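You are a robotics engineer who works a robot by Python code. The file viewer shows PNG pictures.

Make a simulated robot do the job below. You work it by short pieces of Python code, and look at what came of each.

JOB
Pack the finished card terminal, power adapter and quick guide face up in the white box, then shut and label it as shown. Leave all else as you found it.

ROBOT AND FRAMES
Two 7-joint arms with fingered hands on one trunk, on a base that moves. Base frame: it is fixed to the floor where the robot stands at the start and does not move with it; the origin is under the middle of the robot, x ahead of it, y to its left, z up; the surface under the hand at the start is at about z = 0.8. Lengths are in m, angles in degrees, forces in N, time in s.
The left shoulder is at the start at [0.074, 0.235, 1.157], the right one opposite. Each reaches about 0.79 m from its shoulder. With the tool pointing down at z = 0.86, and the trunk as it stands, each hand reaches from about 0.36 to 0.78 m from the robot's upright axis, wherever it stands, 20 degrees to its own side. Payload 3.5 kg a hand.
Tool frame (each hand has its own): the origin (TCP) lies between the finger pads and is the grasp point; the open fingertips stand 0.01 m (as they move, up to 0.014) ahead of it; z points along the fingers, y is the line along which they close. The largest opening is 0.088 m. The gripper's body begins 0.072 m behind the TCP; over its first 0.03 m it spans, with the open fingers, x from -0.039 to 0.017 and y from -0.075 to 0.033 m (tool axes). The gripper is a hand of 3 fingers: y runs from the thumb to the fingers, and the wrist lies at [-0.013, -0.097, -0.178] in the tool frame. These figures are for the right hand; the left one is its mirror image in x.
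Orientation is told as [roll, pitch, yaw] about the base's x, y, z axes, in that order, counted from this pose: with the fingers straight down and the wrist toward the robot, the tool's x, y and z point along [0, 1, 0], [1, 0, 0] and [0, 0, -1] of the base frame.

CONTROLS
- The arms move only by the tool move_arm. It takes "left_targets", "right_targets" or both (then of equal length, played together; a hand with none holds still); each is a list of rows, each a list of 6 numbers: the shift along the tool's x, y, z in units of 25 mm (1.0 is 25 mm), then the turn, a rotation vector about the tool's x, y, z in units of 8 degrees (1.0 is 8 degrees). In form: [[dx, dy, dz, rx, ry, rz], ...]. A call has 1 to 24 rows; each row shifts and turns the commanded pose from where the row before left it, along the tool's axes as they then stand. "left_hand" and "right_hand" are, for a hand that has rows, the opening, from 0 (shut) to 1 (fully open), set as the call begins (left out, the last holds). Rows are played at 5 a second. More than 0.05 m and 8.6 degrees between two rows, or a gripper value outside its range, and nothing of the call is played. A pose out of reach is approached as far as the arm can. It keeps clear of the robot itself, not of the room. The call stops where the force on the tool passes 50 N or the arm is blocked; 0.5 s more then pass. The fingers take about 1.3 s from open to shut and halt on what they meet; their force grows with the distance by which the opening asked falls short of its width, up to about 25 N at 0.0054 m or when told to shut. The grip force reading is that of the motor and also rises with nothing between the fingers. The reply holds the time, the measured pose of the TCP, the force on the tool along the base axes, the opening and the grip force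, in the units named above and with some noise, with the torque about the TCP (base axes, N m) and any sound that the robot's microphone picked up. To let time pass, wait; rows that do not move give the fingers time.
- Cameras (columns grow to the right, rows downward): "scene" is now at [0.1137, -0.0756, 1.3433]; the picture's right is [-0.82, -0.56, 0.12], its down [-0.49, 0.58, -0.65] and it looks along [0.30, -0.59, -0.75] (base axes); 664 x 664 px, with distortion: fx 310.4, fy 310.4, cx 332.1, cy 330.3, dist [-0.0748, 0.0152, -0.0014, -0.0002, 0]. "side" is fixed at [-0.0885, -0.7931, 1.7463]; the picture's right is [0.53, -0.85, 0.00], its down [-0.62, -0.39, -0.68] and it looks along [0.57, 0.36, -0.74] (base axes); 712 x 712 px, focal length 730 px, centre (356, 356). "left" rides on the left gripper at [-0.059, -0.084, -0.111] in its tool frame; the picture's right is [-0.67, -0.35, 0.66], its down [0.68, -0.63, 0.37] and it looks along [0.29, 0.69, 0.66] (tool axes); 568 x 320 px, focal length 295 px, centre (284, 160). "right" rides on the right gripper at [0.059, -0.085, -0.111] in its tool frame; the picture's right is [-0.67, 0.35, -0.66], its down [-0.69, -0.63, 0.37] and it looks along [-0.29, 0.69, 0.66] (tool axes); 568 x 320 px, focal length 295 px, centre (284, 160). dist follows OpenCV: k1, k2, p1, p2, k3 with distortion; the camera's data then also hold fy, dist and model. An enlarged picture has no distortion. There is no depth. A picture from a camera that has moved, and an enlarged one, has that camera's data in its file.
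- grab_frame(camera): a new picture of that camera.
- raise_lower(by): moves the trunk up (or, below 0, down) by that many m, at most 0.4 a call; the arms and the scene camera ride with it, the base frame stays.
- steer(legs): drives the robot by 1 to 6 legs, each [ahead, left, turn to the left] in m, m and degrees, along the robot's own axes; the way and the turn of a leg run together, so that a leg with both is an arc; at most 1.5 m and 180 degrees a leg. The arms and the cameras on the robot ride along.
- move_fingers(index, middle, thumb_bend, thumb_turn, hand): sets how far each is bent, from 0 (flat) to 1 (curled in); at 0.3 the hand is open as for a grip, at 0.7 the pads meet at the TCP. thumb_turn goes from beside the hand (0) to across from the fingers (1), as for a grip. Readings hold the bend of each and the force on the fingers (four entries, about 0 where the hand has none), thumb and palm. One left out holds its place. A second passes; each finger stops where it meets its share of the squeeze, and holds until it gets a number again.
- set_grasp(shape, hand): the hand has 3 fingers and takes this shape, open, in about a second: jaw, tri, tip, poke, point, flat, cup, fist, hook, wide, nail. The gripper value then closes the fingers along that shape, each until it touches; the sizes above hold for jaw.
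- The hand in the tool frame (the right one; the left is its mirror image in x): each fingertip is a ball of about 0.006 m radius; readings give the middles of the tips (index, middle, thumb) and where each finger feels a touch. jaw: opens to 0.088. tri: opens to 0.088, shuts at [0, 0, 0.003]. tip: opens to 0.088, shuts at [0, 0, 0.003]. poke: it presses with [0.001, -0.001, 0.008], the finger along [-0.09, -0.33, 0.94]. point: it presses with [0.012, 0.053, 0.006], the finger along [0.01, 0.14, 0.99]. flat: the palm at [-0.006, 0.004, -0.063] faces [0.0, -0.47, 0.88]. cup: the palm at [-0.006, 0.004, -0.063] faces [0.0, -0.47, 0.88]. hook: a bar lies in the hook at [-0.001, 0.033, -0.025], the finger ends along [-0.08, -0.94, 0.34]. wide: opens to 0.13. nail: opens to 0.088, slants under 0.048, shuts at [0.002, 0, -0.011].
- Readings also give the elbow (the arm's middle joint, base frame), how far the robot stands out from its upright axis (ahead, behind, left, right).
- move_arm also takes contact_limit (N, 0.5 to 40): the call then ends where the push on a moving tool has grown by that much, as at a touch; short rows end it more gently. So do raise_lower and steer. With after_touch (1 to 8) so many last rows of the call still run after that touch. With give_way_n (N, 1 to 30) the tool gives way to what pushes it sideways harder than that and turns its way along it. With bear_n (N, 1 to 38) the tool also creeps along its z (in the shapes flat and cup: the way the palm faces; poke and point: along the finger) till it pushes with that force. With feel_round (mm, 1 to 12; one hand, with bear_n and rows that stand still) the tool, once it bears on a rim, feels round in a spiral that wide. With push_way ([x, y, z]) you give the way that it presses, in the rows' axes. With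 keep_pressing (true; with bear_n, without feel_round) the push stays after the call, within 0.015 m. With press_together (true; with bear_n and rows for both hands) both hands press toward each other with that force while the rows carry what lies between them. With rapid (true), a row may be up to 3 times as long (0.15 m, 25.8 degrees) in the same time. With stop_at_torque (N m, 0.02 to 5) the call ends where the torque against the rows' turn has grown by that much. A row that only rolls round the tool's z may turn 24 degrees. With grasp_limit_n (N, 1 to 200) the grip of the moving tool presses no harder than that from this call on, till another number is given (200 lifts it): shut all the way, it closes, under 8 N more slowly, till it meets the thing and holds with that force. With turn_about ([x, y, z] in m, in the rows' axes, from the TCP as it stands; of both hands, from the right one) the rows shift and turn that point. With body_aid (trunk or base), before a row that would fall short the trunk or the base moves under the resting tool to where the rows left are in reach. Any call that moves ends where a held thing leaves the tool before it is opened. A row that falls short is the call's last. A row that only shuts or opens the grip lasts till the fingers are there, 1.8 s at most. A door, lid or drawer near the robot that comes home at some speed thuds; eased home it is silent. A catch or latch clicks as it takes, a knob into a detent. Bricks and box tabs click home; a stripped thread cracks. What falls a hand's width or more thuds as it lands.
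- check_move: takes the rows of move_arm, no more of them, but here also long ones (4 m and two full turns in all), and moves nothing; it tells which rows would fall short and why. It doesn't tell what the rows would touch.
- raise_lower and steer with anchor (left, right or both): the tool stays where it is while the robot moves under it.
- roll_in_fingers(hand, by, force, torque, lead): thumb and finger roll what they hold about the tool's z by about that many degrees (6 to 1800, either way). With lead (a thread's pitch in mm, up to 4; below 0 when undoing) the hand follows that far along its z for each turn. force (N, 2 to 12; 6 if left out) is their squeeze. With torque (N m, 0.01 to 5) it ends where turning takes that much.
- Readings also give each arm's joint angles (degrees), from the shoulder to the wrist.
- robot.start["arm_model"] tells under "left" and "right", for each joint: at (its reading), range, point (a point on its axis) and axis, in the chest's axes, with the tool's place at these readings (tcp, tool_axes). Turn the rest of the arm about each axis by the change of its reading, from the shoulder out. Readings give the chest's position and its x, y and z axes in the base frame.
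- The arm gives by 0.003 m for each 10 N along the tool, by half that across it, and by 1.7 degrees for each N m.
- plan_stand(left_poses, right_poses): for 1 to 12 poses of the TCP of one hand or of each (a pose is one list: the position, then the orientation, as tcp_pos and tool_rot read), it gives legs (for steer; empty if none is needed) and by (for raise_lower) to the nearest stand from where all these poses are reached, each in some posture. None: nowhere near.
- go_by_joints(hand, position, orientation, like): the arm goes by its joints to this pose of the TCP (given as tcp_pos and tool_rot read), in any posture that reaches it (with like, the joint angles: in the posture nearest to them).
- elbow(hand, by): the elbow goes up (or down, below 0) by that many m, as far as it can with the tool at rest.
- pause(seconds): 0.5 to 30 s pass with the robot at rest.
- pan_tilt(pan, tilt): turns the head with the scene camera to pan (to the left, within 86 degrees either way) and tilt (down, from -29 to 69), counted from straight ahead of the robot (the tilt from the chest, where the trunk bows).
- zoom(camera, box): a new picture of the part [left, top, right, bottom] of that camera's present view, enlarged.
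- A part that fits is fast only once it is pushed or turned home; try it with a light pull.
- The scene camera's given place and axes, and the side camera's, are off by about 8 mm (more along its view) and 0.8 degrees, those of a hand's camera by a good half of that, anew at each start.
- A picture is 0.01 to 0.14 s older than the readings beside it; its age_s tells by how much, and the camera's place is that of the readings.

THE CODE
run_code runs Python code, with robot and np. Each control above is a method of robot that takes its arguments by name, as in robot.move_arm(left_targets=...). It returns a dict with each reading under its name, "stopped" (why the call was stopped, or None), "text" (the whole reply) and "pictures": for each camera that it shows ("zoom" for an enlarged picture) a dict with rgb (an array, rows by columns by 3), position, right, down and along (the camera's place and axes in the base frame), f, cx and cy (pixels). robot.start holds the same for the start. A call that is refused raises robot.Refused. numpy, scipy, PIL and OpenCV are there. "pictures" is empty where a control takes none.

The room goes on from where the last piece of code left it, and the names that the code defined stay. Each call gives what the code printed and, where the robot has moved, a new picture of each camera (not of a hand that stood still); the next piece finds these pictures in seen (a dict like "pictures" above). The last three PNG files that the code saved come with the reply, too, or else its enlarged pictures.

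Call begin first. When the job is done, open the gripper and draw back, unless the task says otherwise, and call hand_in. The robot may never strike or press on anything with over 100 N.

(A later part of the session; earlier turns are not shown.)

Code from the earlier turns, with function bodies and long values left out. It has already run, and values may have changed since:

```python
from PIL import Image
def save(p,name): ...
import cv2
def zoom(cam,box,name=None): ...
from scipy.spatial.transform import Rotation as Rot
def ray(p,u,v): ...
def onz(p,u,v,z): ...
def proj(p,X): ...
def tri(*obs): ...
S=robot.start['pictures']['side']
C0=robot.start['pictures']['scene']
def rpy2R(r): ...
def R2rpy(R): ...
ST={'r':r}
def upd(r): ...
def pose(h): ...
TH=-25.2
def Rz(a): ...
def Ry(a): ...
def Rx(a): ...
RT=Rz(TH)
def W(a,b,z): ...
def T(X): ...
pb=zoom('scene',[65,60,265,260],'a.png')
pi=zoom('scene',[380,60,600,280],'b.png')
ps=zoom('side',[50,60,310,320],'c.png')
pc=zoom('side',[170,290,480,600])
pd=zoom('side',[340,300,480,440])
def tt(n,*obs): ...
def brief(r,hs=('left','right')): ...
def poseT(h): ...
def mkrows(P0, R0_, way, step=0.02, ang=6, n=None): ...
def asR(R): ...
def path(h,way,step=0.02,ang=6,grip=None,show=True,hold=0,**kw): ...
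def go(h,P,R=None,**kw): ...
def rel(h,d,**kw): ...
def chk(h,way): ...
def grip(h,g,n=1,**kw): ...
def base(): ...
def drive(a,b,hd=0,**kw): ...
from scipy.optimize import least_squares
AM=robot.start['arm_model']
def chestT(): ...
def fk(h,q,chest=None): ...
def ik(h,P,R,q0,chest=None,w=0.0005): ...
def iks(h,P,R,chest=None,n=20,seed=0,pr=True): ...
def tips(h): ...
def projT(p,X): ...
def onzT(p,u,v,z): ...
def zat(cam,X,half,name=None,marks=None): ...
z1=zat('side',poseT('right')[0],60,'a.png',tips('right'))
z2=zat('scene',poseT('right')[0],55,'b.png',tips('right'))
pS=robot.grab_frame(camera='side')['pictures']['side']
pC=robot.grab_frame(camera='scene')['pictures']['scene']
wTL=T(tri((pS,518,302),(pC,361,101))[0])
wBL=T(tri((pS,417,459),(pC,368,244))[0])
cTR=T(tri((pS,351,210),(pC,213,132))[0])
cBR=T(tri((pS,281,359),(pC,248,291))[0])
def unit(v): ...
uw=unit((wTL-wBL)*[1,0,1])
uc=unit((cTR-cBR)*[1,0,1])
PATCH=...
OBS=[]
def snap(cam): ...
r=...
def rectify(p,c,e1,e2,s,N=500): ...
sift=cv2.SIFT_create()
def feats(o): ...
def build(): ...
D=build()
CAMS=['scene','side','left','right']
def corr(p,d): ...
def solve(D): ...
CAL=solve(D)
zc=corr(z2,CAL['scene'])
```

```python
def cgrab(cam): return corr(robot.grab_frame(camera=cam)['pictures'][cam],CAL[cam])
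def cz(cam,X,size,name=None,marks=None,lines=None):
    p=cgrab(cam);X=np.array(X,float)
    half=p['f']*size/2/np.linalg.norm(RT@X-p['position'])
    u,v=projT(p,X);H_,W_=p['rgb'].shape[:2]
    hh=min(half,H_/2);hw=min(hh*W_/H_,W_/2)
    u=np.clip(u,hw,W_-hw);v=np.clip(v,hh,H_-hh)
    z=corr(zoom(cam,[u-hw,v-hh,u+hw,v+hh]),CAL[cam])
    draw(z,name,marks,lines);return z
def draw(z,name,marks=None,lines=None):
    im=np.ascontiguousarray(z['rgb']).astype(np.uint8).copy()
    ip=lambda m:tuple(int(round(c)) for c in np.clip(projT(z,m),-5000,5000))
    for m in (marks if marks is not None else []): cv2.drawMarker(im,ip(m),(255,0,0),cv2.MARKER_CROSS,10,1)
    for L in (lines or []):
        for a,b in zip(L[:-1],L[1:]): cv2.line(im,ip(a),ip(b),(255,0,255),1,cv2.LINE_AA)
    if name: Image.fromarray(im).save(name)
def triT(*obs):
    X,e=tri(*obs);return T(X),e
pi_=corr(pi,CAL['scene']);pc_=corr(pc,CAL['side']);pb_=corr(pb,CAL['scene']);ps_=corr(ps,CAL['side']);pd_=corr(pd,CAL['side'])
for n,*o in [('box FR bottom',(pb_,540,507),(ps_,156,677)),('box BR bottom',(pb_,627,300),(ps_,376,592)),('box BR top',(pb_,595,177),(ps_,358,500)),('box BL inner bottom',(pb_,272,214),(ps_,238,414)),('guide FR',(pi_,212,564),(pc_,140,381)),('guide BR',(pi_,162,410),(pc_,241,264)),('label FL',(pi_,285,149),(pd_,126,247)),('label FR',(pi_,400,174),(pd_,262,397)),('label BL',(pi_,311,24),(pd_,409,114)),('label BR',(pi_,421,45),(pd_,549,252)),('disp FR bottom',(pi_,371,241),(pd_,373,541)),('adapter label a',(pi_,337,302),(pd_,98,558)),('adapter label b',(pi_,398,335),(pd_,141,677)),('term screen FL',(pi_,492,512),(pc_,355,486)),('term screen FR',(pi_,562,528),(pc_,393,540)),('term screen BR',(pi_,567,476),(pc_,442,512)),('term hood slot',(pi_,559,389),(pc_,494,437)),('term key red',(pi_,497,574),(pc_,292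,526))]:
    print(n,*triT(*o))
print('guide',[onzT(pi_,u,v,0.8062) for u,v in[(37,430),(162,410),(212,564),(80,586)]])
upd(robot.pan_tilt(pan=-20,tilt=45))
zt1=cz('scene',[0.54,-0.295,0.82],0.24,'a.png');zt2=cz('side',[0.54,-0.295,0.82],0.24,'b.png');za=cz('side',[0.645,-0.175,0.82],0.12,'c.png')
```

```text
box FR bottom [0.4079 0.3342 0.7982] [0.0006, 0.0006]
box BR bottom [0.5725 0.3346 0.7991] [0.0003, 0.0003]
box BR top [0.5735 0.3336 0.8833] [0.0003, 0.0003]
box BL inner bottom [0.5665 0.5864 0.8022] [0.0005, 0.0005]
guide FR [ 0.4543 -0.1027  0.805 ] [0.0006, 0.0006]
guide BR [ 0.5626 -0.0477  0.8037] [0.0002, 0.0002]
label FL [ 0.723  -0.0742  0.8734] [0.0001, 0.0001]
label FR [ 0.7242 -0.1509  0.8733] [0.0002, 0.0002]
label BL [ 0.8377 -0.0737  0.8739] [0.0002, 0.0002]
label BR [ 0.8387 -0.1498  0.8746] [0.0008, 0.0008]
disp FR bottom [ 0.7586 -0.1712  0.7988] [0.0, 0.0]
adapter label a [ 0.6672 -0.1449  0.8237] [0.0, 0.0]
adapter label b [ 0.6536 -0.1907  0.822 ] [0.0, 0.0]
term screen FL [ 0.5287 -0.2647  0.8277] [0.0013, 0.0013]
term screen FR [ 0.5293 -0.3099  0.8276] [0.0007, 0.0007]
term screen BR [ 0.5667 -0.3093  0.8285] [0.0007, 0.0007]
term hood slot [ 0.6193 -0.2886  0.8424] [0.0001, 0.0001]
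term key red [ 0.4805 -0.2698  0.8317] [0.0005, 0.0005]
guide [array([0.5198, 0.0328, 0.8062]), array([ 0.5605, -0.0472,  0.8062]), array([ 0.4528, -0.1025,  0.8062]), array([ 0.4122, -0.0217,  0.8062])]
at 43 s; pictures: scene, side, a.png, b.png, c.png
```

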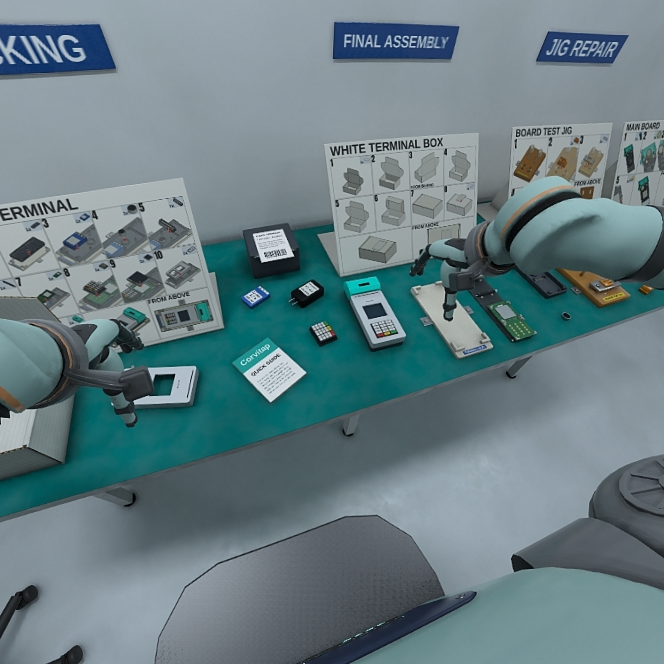

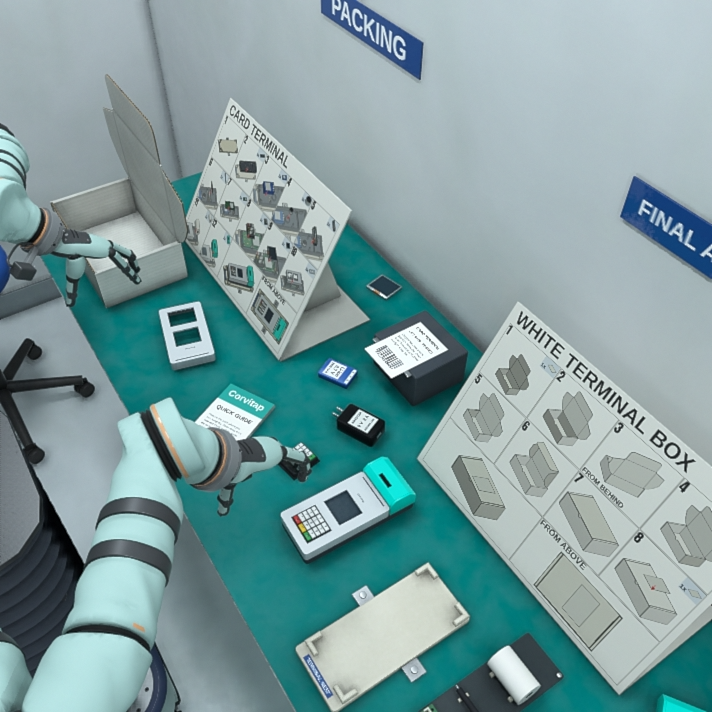

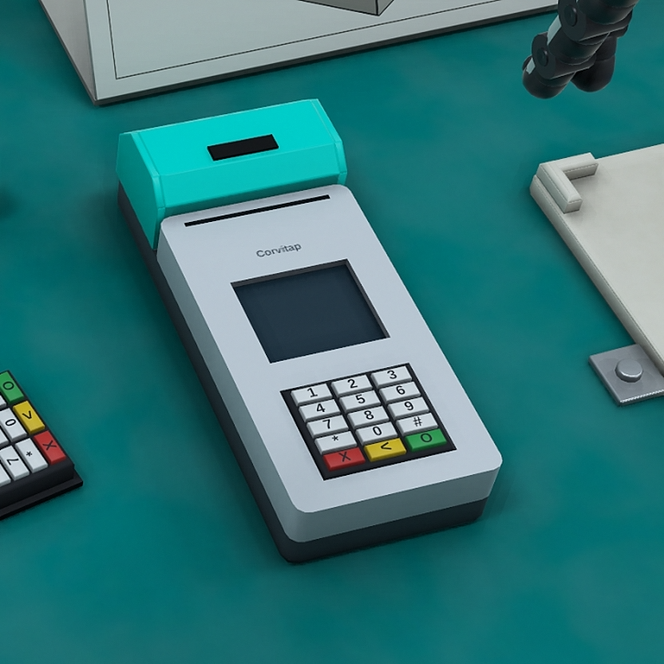

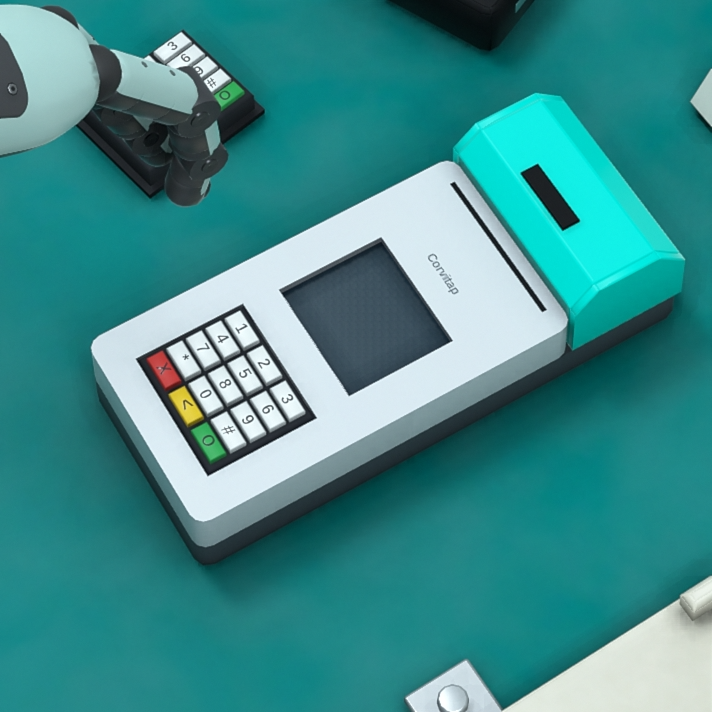

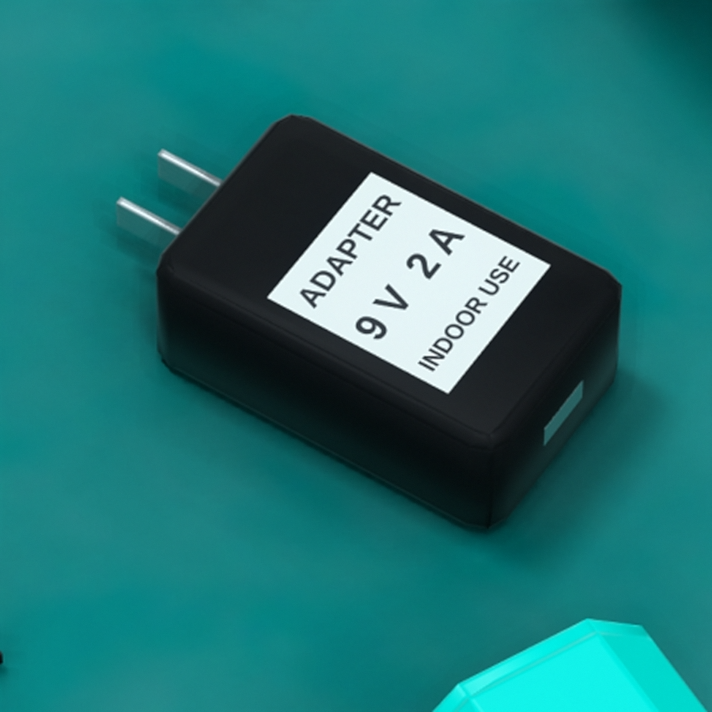

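```python
print(triT((zt1,185,223),(zt2,452,184)),triT((zt1,329,196),(zt2,546,309)),triT((zt1,321,479),(zt2,136,358)),triT((zt1,455,449),(zt2,209,474)))
for u,v in [(91,347),(198,524),(570,318),(446,158)]: print('top',onzT(zt2,u,v,0.829))
for u,v in [(206,566),(675,310)]: print('bot',onzT(zt2,u,v,0.80))
for u,v in [(292,564),(486,517)]: print('bot',onzT(zt1,u,v,0.80))
for u,v in [(292,112),(624,285),(490,442),(155,268)]: print('ad',onzT(za,u,v,0.824))
for u,v in [(373,172),(551,266),(449,393),(267,298)]: print('adl',onzT(za,u,v,0.824))
print(onzT(za,492,530,0.8),onzT(za,162,150,0.815),onzT(za,120,199,0.815))
for n,(u,v,z) in dict(FLb=(162,411,.8),FRb=(540,507,.8),BRb=(627,300,.8),FLt=(48,299,.8835),FRt=(492,409,.8835),BRt=(595,177,.8835),BRti=(577,180,.8835),FRti=(480,404,.8835),FLti=(66,297,.8835),tc=(31,463,.8),te=(660,630,.8)).items():
    print(n,onzT(pb_,u,v,z))
cp,cR=chestT()
for bb in (0.0,0.25,0.33):
  for aa in (0.0,0.05):
    print('base',aa,bb);o=iks('right',[0.51,0.46,0.83],[0,0,0],chest=(cp+[aa,bb,0],cR),n=6,pr=False);print([(int(m),np.round(q).astype(int).tolist()) for m,q,e in o[:2]])
```

```text
(array([ 0.5995, -0.2597,  0.8295]), [0.0003, 0.0003]) (array([ 0.5985, -0.3176,  0.8293]), [0.0005, 0.0005]) (array([ 0.4758, -0.2603,  0.8287]), [0.0, 0.0]) (array([ 0.4745, -0.3094,  0.8289]), [0.0004, 0.0004])
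top [ 0.4653 -0.249   0.829 ]
top [ 0.4633 -0.3223  0.829 ]
top [ 0.6039 -0.3242  0.829 ]
top [ 0.6034 -0.2497  0.829 ]
bot [ 0.4646 -0.3228  0.8   ]
bot [ 0.6467 -0.3272  0.8   ]
bot [ 0.4637 -0.2489  0.8   ]
bot [ 0.4619 -0.3225  0.8   ]
ad [ 0.6625 -0.1265  0.824 ]
ad [ 0.6899 -0.1881  0.824 ]
ad [ 0.6527 -0.2032  0.824 ]
ad [ 0.6247 -0.1426  0.824 ]
adl [ 0.6672 -0.145   0.824 ]
adl [ 0.6817 -0.1782  0.824 ]
adl [ 0.6524 -0.1912  0.824 ]
adl [ 0.6374 -0.1581  0.824 ]
[ 0.653  -0.2043  0.8   ] [ 0.6428 -0.1154  0.815 ] [ 0.631  -0.1207  0.815 ]
FLb [0.4034 0.5891 0.8   ]
FRb [0.4063 0.3326 0.8   ]
BRb [0.5713 0.3338 0.8   ]
FLt [0.404  0.5922 0.8835]
FRt [0.4072 0.3314 0.8835]
BRt [0.5729 0.3332 0.8835]
BRti [0.5678 0.3424 0.8835]
FRti [0.4084 0.3388 0.8835]
FLti [0.408  0.5835 0.8835]
tc [0.3448 0.6498 0.8   ]
te [0.3471 0.2328 0.8   ]
base 0.0 0.0
[]
base 0.05 0.0
[]
base 0.0 0.25
[(10, [94, -13, -89, 43, -151, 79, -114]), (8, [104, -14, -108, 42, 91, -69, 112])]
base 0.05 0.25
[(11, [107, -11, -107, 59, 89, -75, 127]), (6, [94, -9, -90, 59, -158, 89, -107])]
base 0.0 0.33
[(21, [116, -2, -124, 71, 91, -55, 128]), (5, [91, 6, -91, 72, -158, 86, -107])]
base 0.05 0.33
[(23, [115, 1, -117, 82, 85, -66, 140]), (3, [94, 7, -94, 83, -160, 92, -100])]
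at 43 s; pictures: none, as the robot has not moved
```

```python
def track(h,way,q0=None,chest=None,n=4):
    q=np.array(q0 if q0 is not None else ST['r'][h+'_joint angles'],float);rg=np.array(AM[h]['range'])
    for P,R in way:
        q,e=ik(h,np.array(P,float),R,q,chest);print(np.round(P,3),np.round(q).astype(int),'err %.3f margin %.0f'%(e,np.min(np.minimum(q-rg[:,0],rg[:,1]-q))),'elbow',fk(h,q,chest)[2][3])
    return q
track('left',[([0.45,0.25,1.0],[0,0,0]),([0.5,0.2,1.0],[0,0,-45]),([0.555,0.16,0.95],[0,0,-90]),([0.555,0.16,0.815],[0,0,-90]),([0.5,0.25,1.0],[0,0,-45]),([0.505,0.26,1.0],[0,0,0]),([0.505,0.26,0.818],[0,0,0])])
r=go('left',[0.45,0.20,1.03],[0,0,-30])
upd(robot.pan_tilt(pan=-80,tilt=50))
sc=corr(robot.grab_frame(camera='scene')['pictures']['scene'],CAL['scene'])
print(onzT(C0,635,440,0.0),onzT(C0,660,465,0.0))
```

```text
[0.45 0.25 1.  ] [  42   62  -16  132   94 -122   96] err 0.000 margin 12 elbow [0.219  0.4807 1.0473]
[0.5 0.2 1. ] [  48   52  -16  112  103 -104   35] err 0.000 margin 32 elbow [0.2576 0.4428 1.0303]
[0.555 0.16  0.95 ] [  62   40  -28   76  124 -109  -19] err 0.000 margin 40 elbow [0.3188 0.3732 1.044 ]
[0.555 0.16  0.815] [ 53  32 -28  66 110 -97 -38] err 0.000 margin 54 elbow [0.2961 0.35   0.9842]
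[0.5  0.25 1.  ] [ 44  60 -13 110 108 -98  26] err 0.000 margin 34 elbow [0.2303 0.4729 1.0465]
[0.505 0.26  1.   ] [  49   64  -23  120   89 -110   85] err 0.000 margin 24 elbow [0.2374 0.477  1.0698]
[0.505 0.26  0.818] [ 32  54 -34 112  54 -83  74] err 0.000 margin 32 elbow [0.1921 0.4618 0.9851]
t=45.1 stopped=None
 l T[0.452  0.2002 1.0292] rpyT[  0.1  -0.2 -29.9] F_T[0.4 0.1 1.1] gap 0.0877 gf 0.0 ff [0.1, 0.0, 0.0, 0.1, 0.0, 0.1] J[  46   45   -4  128  109 -133   71]
  >> left joints allow a turn about the tool's z of: [90.0, -70.0]
[-0.2868 -1.8337  0.    ] [-0.4298 -1.8199  0.    ]
at 47 s; pictures: scene, left, side
```

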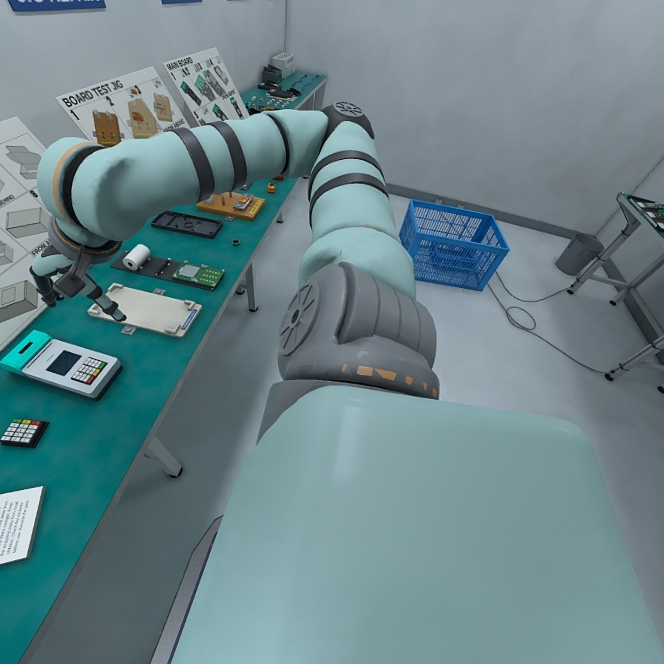

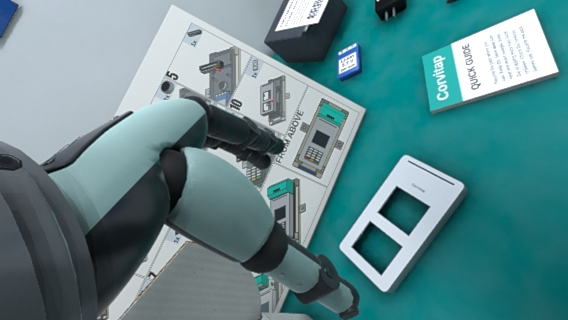

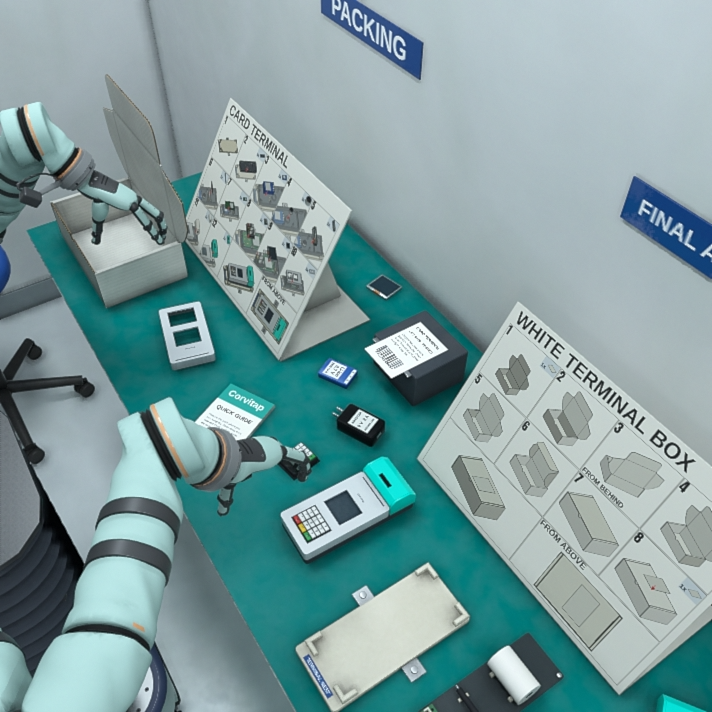

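```python
r=drive(0.0,-0.43,0)
upd(robot.pan_tilt(pan=10,tilt=48))
r=upd(robot.set_grasp(shape='wide',hand='left'))
r=go('left',[0.555,-0.2865,0.93],[0,0,-90.7],grip=0.8,hold=2)
r=go('left',[0.555,-0.2865,0.87],[0,0,-90.7],hold=2)
print(r['left_fingertips'],tips('left'))
z=cz('scene',[0.555,-0.2865,0.84],0.25,'a.png',tips('left'));z=cz('side',[0.555,-0.2865,0.84],0.25,'b.png',tips('left'))
```

```text
base (array([ 0.0018, -0.4446]), 0.3999999999999986) [0.516, 0.263, 0.492, 0.602]
t=50.0 stopped=None
 l T[ 0.4505 -0.2432  1.0321] rpyT[  0.2  -0.1 -29.7] F_T[-0.1 -0.4  1. ] gap 0.0877 gf 0.0 ff [0.1, 0.0, 0.1, 0.0, 0.0, 0.0] J[  46   45   -4  128  109 -133   71]
 r T[ 0.4233 -0.7438  1.0032] rpyT[0.1 0.  0.5] F_T[ 0.2 -0.1  0.4] gap 0.0830 gf 0.1 ff [0.0, 0.0, 0.1, 0.0, 0.0, 0.1] J[ 36  97 -22 137  90 -80  85]
t=55.7 stopped=None
 l T[ 0.555  -0.288   0.9284] rpyT[  0.4  -0.2 -90.9] F_T[ 0.3 -0.7 -0.3] gap 0.1033 gf 0.1 ff [0.0, 0.1, 0.0, 0.0, 0.0, 0.0] J[  56   19    1   76  114 -141   -8]
  >> left joints allow a turn about the tool's z of: [60.0, -150.0]
t=56.8 stopped=None
 l T[ 0.5562 -0.2869  0.8711] rpyT[ -0.3   0.3 -90.7] F_T[ 0.4 -0.3  0.3] gap 0.1033 gf 0.0 ff [0.0, 0.1, 0.0, 0.0, 0.0, 0.0] J[  52   15    4   71  103 -135  -20]
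  >> left joints allow a turn about the tool's z of: [70.0, -130.0]
[[-0.005, 0.0582, -0.0013], [0.0099, 0.0581, -0.0004], [0.0, -0.0581, -0.0035]] [[ 0.5505 -0.345   0.8721]
 [ 0.5654 -0.3451  0.8711]
 [ 0.5569 -0.2288  0.8749]]
at 57 s; pictures: scene, right, left, side, a.png, b.png
```

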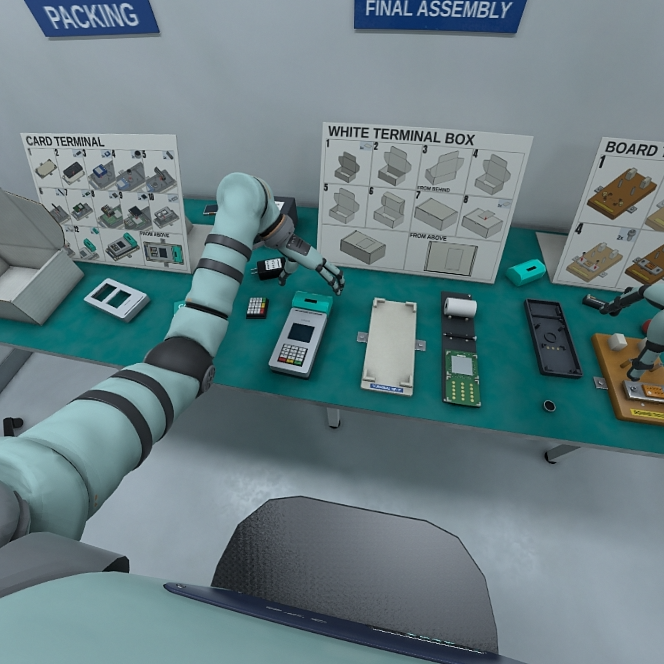

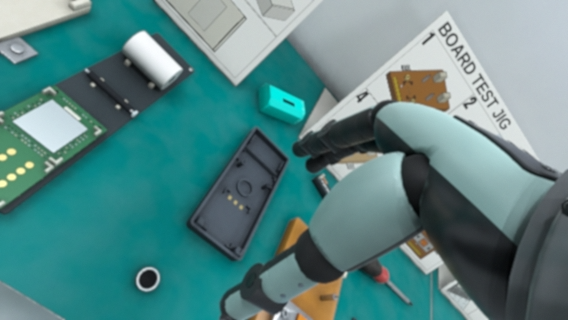

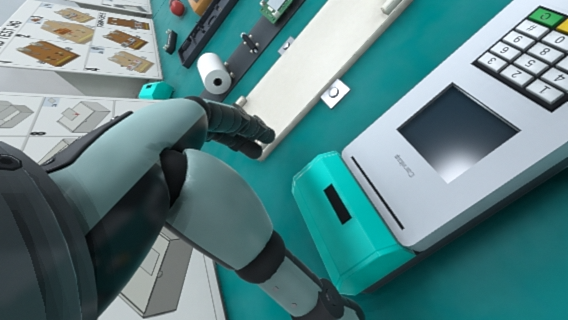

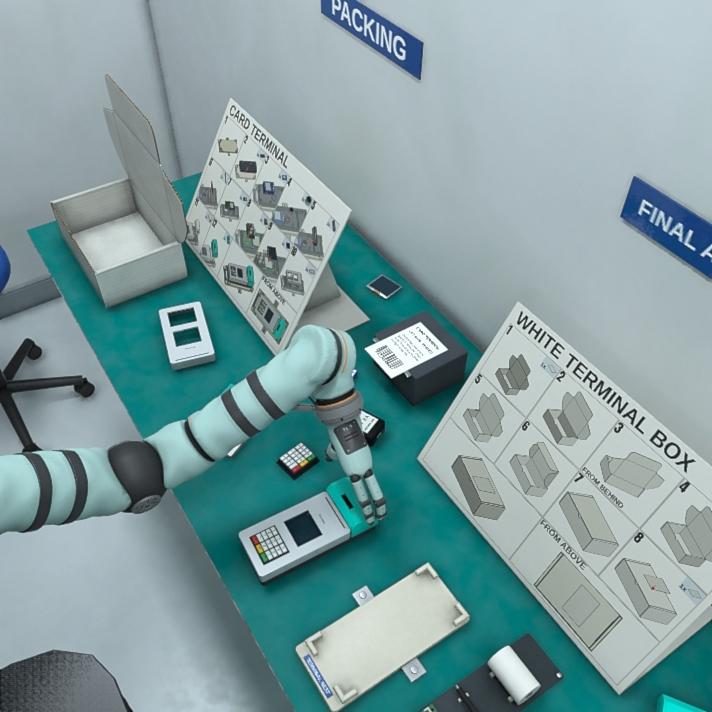

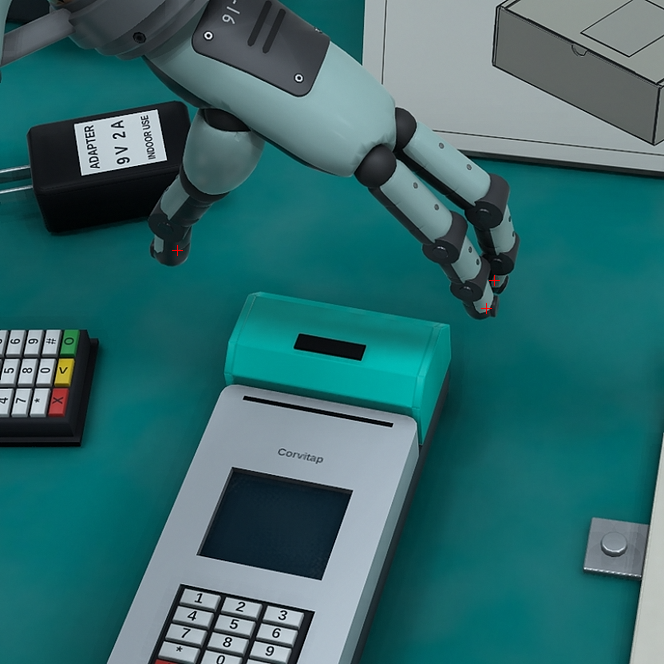

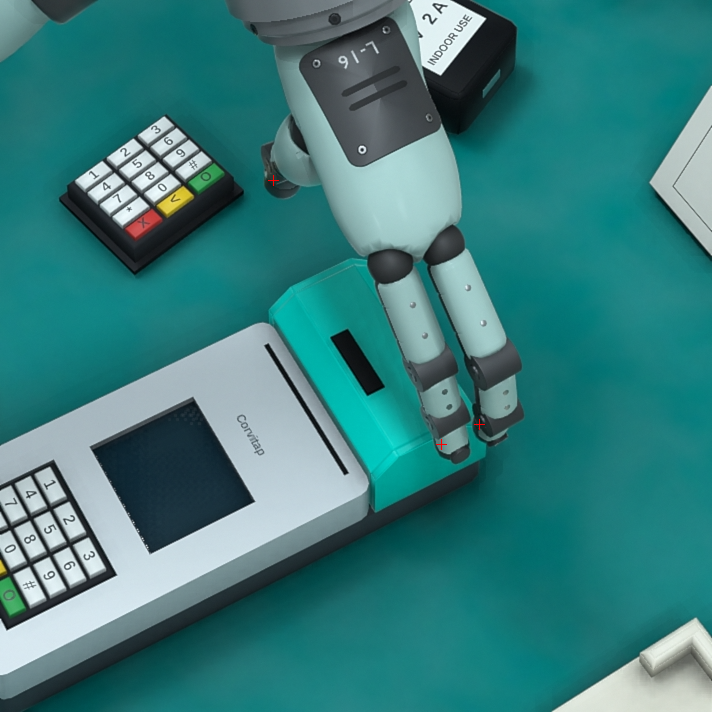

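```python
print(ST['r']['left_elbow'],T(ST['r']['left_elbow']))
now=robot.grab_frame(camera='side')['pictures']['side']
d=np.abs(now['rgb'].astype(int)-S['rgb'].astype(int)).sum(2).clip(0,255).astype(np.uint8);Image.fromarray(d).save('c.png')
zt1=cz('scene',[0.50,-0.2865,0.82],0.25,'a.png');zt2=cz('side',[0.50,-0.2865,0.82],0.25,'b.png')
```

```text
[0.1992, -0.2762, 0.9591] [ 0.2978 -0.1651  0.9591]
at 57 s; pictures: c.png, a.png, b.png
```

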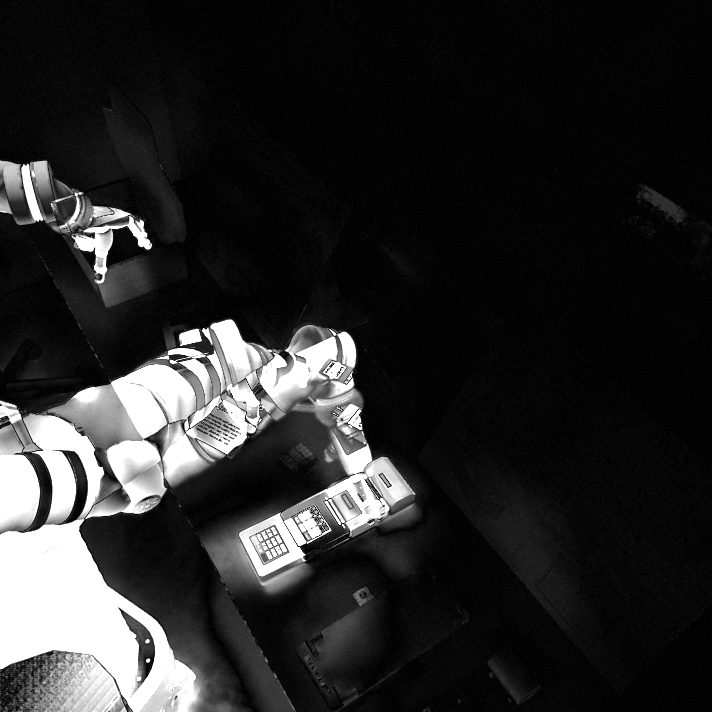

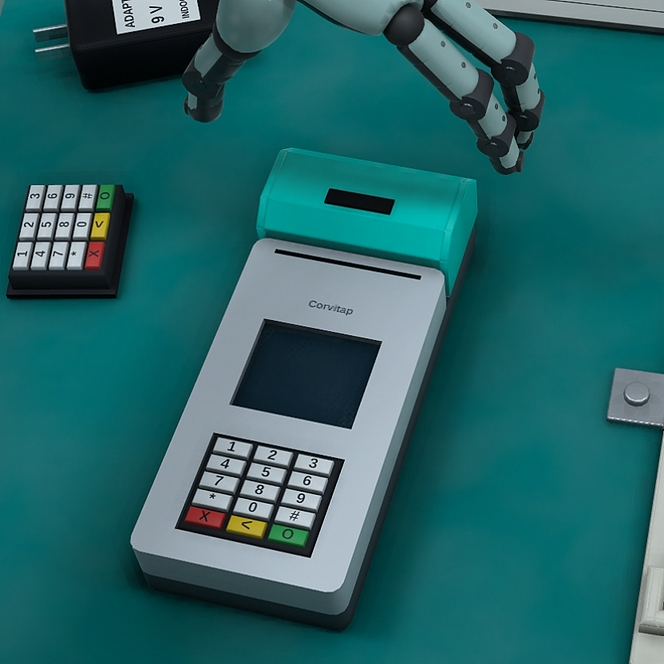

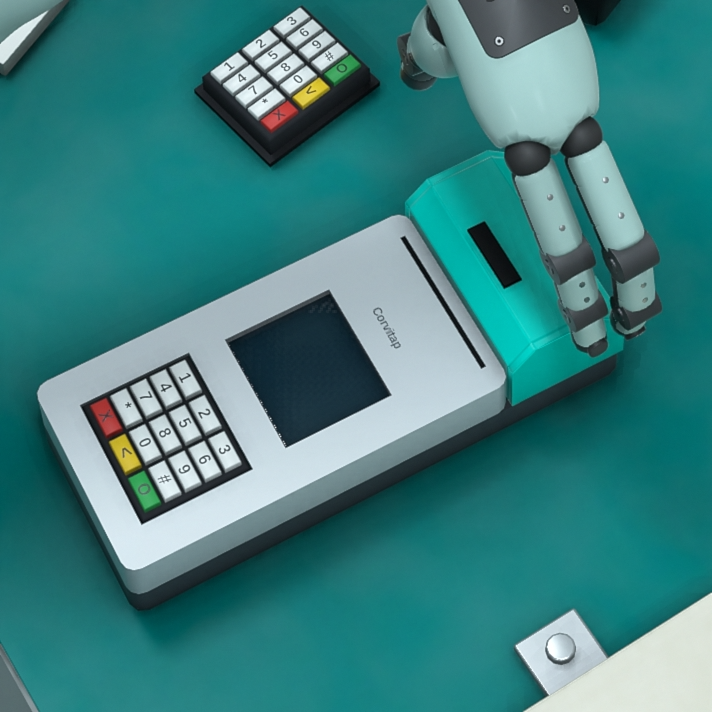

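```python
A=[triT((zt1,274,253),(zt2,403,237))[0],triT((zt1,421,278),(zt2,483,366))[0],triT((zt1,176,529),(zt2,81,405))[0],triT((zt1,312,557),(zt2,142,524))[0]];print(np.array(A))
cs=[onzT(zt2,u,v,0.829) for u,v in [(36,392),(128,574),(508,380),(402,211)]];print(np.array(cs))
ax=unit((cs[2]+cs[3]-cs[0]-cs[1])*[1,1,0]);yaw=np.degrees(np.arctan2(ax[1],ax[0]));c=(cs[0]+cs[1])/2+ax*0.091;print(c,yaw)
r=upd(robot.elbow(hand='left',by=0.08));brief(r,('left',))
r=go('left',[c[0],c[1],0.87],[0,0,-90+yaw],hold=1)
r=go('left',[c[0],c[1],0.8125],[0,0,-90+yaw],step=0.01,contact_limit=4)
print(tips('left'))
z=cz('scene',c,0.25,'a.png',tips('left'))
```

```text
[[ 0.5396 -0.2502  0.8128]
 [ 0.535  -0.3109  0.8166]
 [ 0.4134 -0.2475  0.811 ]
 [ 0.4099 -0.2989  0.814 ]]
[[ 0.4001 -0.2446  0.829 ]
 [ 0.3959 -0.3186  0.829 ]
 [ 0.5358 -0.3256  0.829 ]
 [ 0.5397 -0.25    0.829 ]]
[ 0.4889 -0.2856  0.829 ] -2.5280681362457944
t=58.0 stopped=None
 l T[ 0.556  -0.2873  0.8715] rpyT[ -0.2   0.4 -90.8] F_T[ 0.2 -0.2 -0.2] gap 0.1033 gf 0.1 ff [0.0, 0.0, 0.0, 0.0, 0.0, 0.0] J[ 60  42 -39  72 121 -94 -33]
t=59.4 stopped=None
 l T[ 0.4876 -0.2857  0.8702] rpyT[ -0.1  -0.5 -91.9] F_T[-0.   0.3  0.7] gap 0.1033 gf 0.0 ff [0.1, 0.0, 0.0, 0.0, 0.0, 0.0] J[ 51  49 -38  93 120 -90 -26]
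  >> left joints allow a turn about the tool's z of: [210.0, -130.0]
t=62.1 stopped=None
 l T[ 0.4906 -0.2848  0.8118] rpyT[  0.    0.2 -92.5] F_T[-0.5  0.1  0.2] gap 0.1033 gf 0.1 ff [0.1, 0.0, 0.0, 0.1, 0.1, 0.1] J[ 47  45 -39  87 114 -86 -34]
  >> left joints allow a turn about the tool's z of: [200.0, -170.0]
[[ 0.483  -0.3428  0.8129]
 [ 0.4979 -0.3433  0.812 ]
 [ 0.4929 -0.2256  0.8148]]
at 62 s; pictures: scene, left, side, a.png
```

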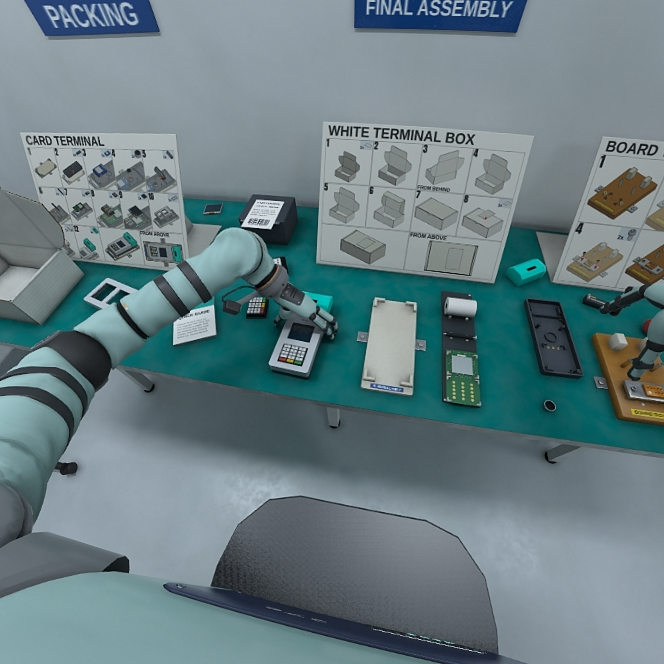

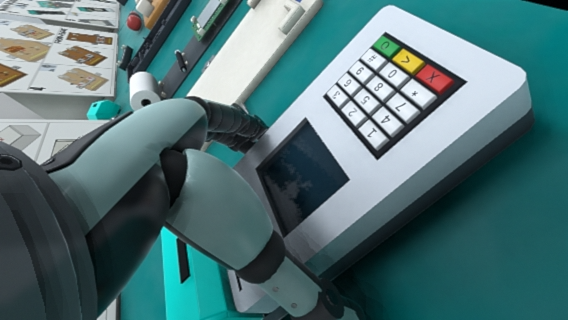

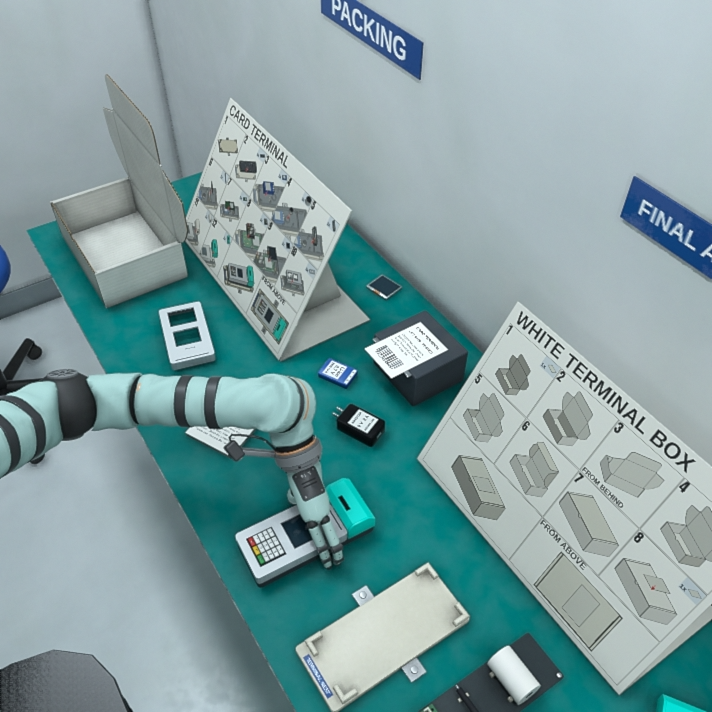

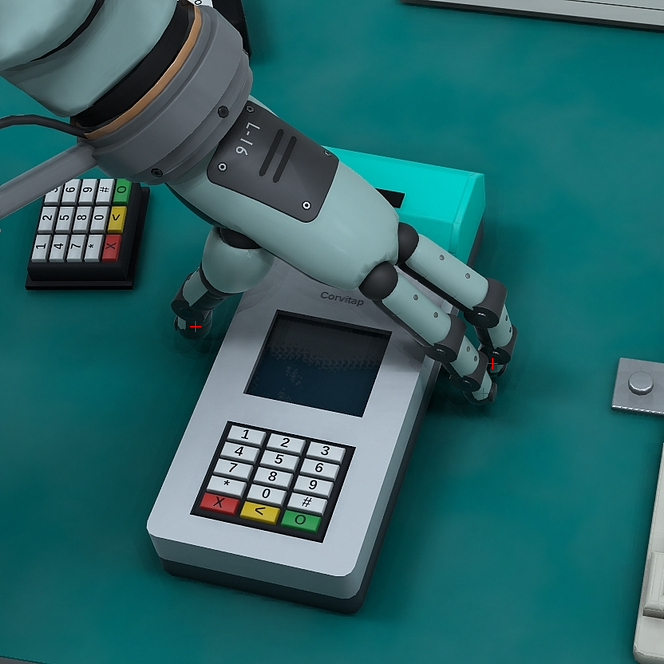

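```python
# reference 3D features on the two boards and the label, from the calibration views
REF={}
def mkref():
    F=[feats(o) for o in OBS]
    for key in('wb','cb'):
        ids=sorted({d[1] for d in D if d[1][0]==key});X=[];
        for i in ids:
            ob=[(corr(OBS[j][2],CAL[OBS[j][0]]),*uv) for j,i2,uv in D if i2==i]
            if len(ob)>=4 and len({OBS[j][0] for j,i2,uv in D if i2==i})>1: X.append(triT(*ob)[0])
        X=np.array(X);c=X.mean(0);n=np.linalg.svd(X-c)[2][2];print(key,c,n,np.std((X-c)@n))
        j=max([i for i,o in enumerate(OBS) if o[1]==key and o[0]=='scene'],key=lambda i:len(F[i][0]))
        p=corr(OBS[j][2],CAL['scene']);uv=cv2.perspectiveTransform(F[j][0][None],F[j][2])[0];P3=[]
        for u,v in uv:
            o,d=ray(p,u,v);o=T(o);d=T(d);P3.append(o+d*((c-o)@n)/(d@n))
        REF[key]=(F[j][0],F[j][1],np.array(P3))
mkref()
def locate(cam='scene',full=False):
    p=robot.grab_frame(camera=cam)['pictures'][cam];H_,W_=p['rgb'].shape[:2];M=[]
    for k in REF:
        c,e1,e2,s=PATCH[k]
        if (RT@c-p['position'])@p['along']<0.05: continue
        cs=np.array([projT(p,c+e1*s*i+e2*s*j) for i in(-1,1) for j in(-1,1)]);m=projT(p,c)
        if not(0<m[0]<W_ and 0<m[1]<H_): continue
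        lo=np.maximum(cs.min(0),0);hi=np.minimum(cs.max(0),[W_,H_]);z=zoom(cam,[lo[0],lo[1],hi[0],hi[1]])
        pts,ds,H,g=feats((cam,k,z))
        if ds is None: continue
        m=[a for a,b in cv2.BFMatcher().knnMatch(REF[k][1],ds,k=2) if a.distance<0.8*b.distance]
        if len(m)<12: continue
        A=REF[k][0][[a.queryIdx for a in m]];B=pts[[a.trainIdx for a in m]]
        _,ins=cv2.findHomography(A,B,cv2.RANSAC,1.5);ins=ins[:,0]>0
        if ins.sum()<15: continue
        M.append((corr(z,CAL[cam]),REF[k][2][[a.queryIdx for a in m]][ins],cv2.perspectiveTransform(B[ins][None],H)[0]))
    if not M: print('no fix');return None
    b0=np.r_[base()[0],0]
    def f(x):
        res=[]
        for z,X,uv in M:
            Xo=(Rz(x[3])@(X-b0).T).T+b0+x[:3]
            res+=[(np.array([projT(z,q) for q in Xo])-uv).ravel()/z['f']*1000]
        return np.r_[np.concatenate(res),x[2]*2000]
    s=least_squares(f,np.zeros(4),x_scale=[.01,.01,.01,1])
    print('world->odo shift',s.x[:3],'turn',round(s.x[3],2),'n',[len(m[1]) for m in M],'rms',round(np.sqrt(np.mean(s.fun**2)),2));return s.x,b0
x=locate();save(seen['left'],'a.png')
```

```text
wb [ 0.7883 -0.4136  0.9544] [-0.8658 -0.0089  0.5003] 4.799439834289779e-05
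cb [0.6964 0.1896 0.9443] [-0.8663 -0.0072  0.4995] 0.00010899696003083643
world->odo shift [-0.0011  0.0038  0.0003] turn -0.03 n [427, 713] rms 0.19
at 62 s; pictures: a.png
```

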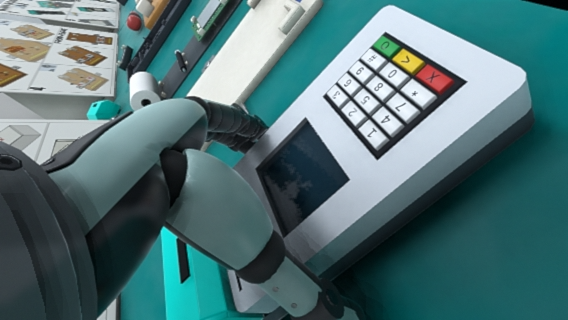

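```python
RT0=Rz(TH).copy();OFF=np.zeros(3)
def T(X): return RT.T@(np.array(X,float)-OFF)
def W(X): return RT@np.array(X,float)+OFF
def TV(v): return RT.T@np.array(v,float)
def projT(p,X): return proj(p,W(X))
_corr=corr
def cal(p,cam):
    q=_corr(p,CAL[cam])
    if cam=='side':
        M=RT@RT0.T
        q['position']=M@q['position']+OFF
        for k in('right','down','along'): q[k]=M@q[k]
    q['RT']=RT.copy();q['OFF']=OFF.copy()
    return q
def cgrab(cam): return cal(robot.grab_frame(camera=cam)['pictures'][cam],cam)
def cz(cam,X,size,name=None,marks=None,lines=None):
    p=cgrab(cam);X=np.array(X,float)
    half=p['f']*size/2/np.linalg.norm(W(X)-p['position'])
    u,v=projT(p,X);H_,W_=p['rgb'].shape[:2]
    hh=min(half,H_/2);hw=min(hh*W_/H_,W_/2)
    u=np.clip(u,hw,W_-hw);v=np.clip(v,hh,H_-hh)
    z=cal(zoom(cam,[u-hw,v-hh,u+hw,v+hh]),cam)
    draw(z,name,marks,lines);return z
def fix(cam='scene'):
    global RT,OFF,TH
    o=locate(cam)
    if o is None: return
    x,b0=o;x=x.copy();x[2]=0
    OFF=OFF+RT@(b0+x[:3]-Rz(x[3])@b0);RT=RT@Rz(x[3]);TH+=x[3]
def brief(r,hs=('left','right')):
    s='t=%.1f stopped=%s'%(r['t'],r['stopped'])
    for h in hs:
        R=RT.T@rpy2R(r[h+'_tool_rot'])
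        s+='\n %s T%s rpyT%s F_T%s gap %.4f gf %s ff %s J%s'%(h[0],T(r[h+'_tcp_pos']),np.round(R2rpy(R),1),np.round(TV(r[h+'_wrist_force']),1),r[h+'_finger_gap'],r[h+'_gripper_force'],r[h+'_finger forces'],np.round(r[h+'_joint angles']).astype(int))
    known=('t:','left_','right_','trunk travel','robot x','stands out','chest ','head pan','left joints allow','right joints allow','stopped in')
    ex=[l for l in r['text'].split('\n') if not l.startswith(known)]
    if ex: s+='\n  >> '+' | '.join(ex)
    print(s)
fix();locate()
r=grip('left',0.0,grasp_limit_n=18)
print(r['text'])
r=rel('left',[0,0,0.02],step=0.005,hold=3);print(TV(r['left_torque']))
z=cz('side',poseT('left')[0],0.25,'a.png',tips('left'));z=cz('scene',poseT('left')[0],0.25,'b.png',tips('left'))
```

```text
world->odo shift [-0.0011  0.0037  0.0003] turn -0.02 n [411, 725] rms 0.19
world->odo shift [ 0.     -0.      0.0003] turn 0.0 n [416, 708] rms 0.19
t=63.4 stopped=None
 l T[ 0.493  -0.2901  0.8115] rpyT[  0.    0.2 -92.4] F_T[ 0.2 -2.2  0.5] gap 0.0834 gf 2.8 ff [4.3, 0.6, 0.0, 0.0, 2.2, 0.1] J[ 47  45 -39  87 114 -86 -34]
t: 63.4
left_tcp_pos: [0.3231, -0.4688, 0.8115]
left_tool_rot: [0.0, 0.2, -117.6]
left_wrist_force: [-0.8, -2.1, 0.5]
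left_mean force: [-0.27, -1.15, 0.49]
left_torque: [-0.02, 0.02, -0.03]
left_finger_gap: 0.0834
left_gripper_force: 2.8
left_shape: wide
left_bend: [0.29, 0.38, 0.27, 0.97]
left_finger forces: [4.3, 0.6, 0.0, 0.0, 2.2, 0.1]
left_fingertips: [[-0.005, 0.0499, 0.0021], [0.0085, 0.0419, 0.0031], [0.0002, -0.0525, 0.0001]]
left_touch: [[-0.0061, 0.036, -0.0191], [0.0095, 0.0356, 0.0031], [-0.0005, -0.0387, -0.0188]]
left_joint angles: [47.2, 44.7, -39.0, 87.2, 114.1, -86.5, -34.0]
left_elbow: [0.224, -0.1459, 0.9937]
right_tcp_pos: [0.0659, -0.8528, 1.0017]
right_tool_rot: [0.0, 0.0, -24.7]
right_wrist_force: [0.2, 0.4, -0.4]
right_mean force: [0.18, 0.2, -0.09]
right_torque: [-0.02, 0.05, 0.0]
right_finger_gap: 0.083
right_gripper_force: 0.0
right_shape: jaw
right_bend: [0.3, 0.3, 0.34, 0.97]
right_finger forces: [0.0, 0.0, 0.0, 0.0, 0.0, 0.0]
right_fingertips: [[0.0048, 0.0504, 0.0015], [-0.0092, 0.0497, 0.0038], [-0.0005, -0.0502, 0.0007]]
right_joint angles: [36.3, 96.6, -21.5, 137.1, 89.8, -80.4, 84.8]
right_elbow: [-0.2907, -0.941, 1.1881]
left joints allow a turn about the tool's z of: [200.0, -170.0]
trunk travel left (down, up): [-0.224, 0.23]
robot x, y, heading: [-0.1876, -0.4029, -24.8]
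stands out: [0.567, 0.263, 0.484, 0.601]
chest position: [-0.1754, -0.4101, 1.1462]
chest axes: [[0.899, -0.4139, -0.1432], [0.4183, 0.9083, 0.001], [0.1297, -0.0608, 0.9897]]
head pan, tilt: [10.1, 47.9]
t=65.0 stopped=None
 l T[ 0.4911 -0.2883  0.8309] rpyT[  0.    0.2 -92.5] F_T[ 0.5  0.2 -3.5] gap 0.0752 gf 18.0 ff [13.1, 7.1, 0.1, 0.1, 20.4, 0.0] J[ 48  47 -39  90 116 -88 -31]
[-0.0314 -0.0037 -0.02  ]
at 65 s; pictures: scene, left, side, a.png, b.png
```

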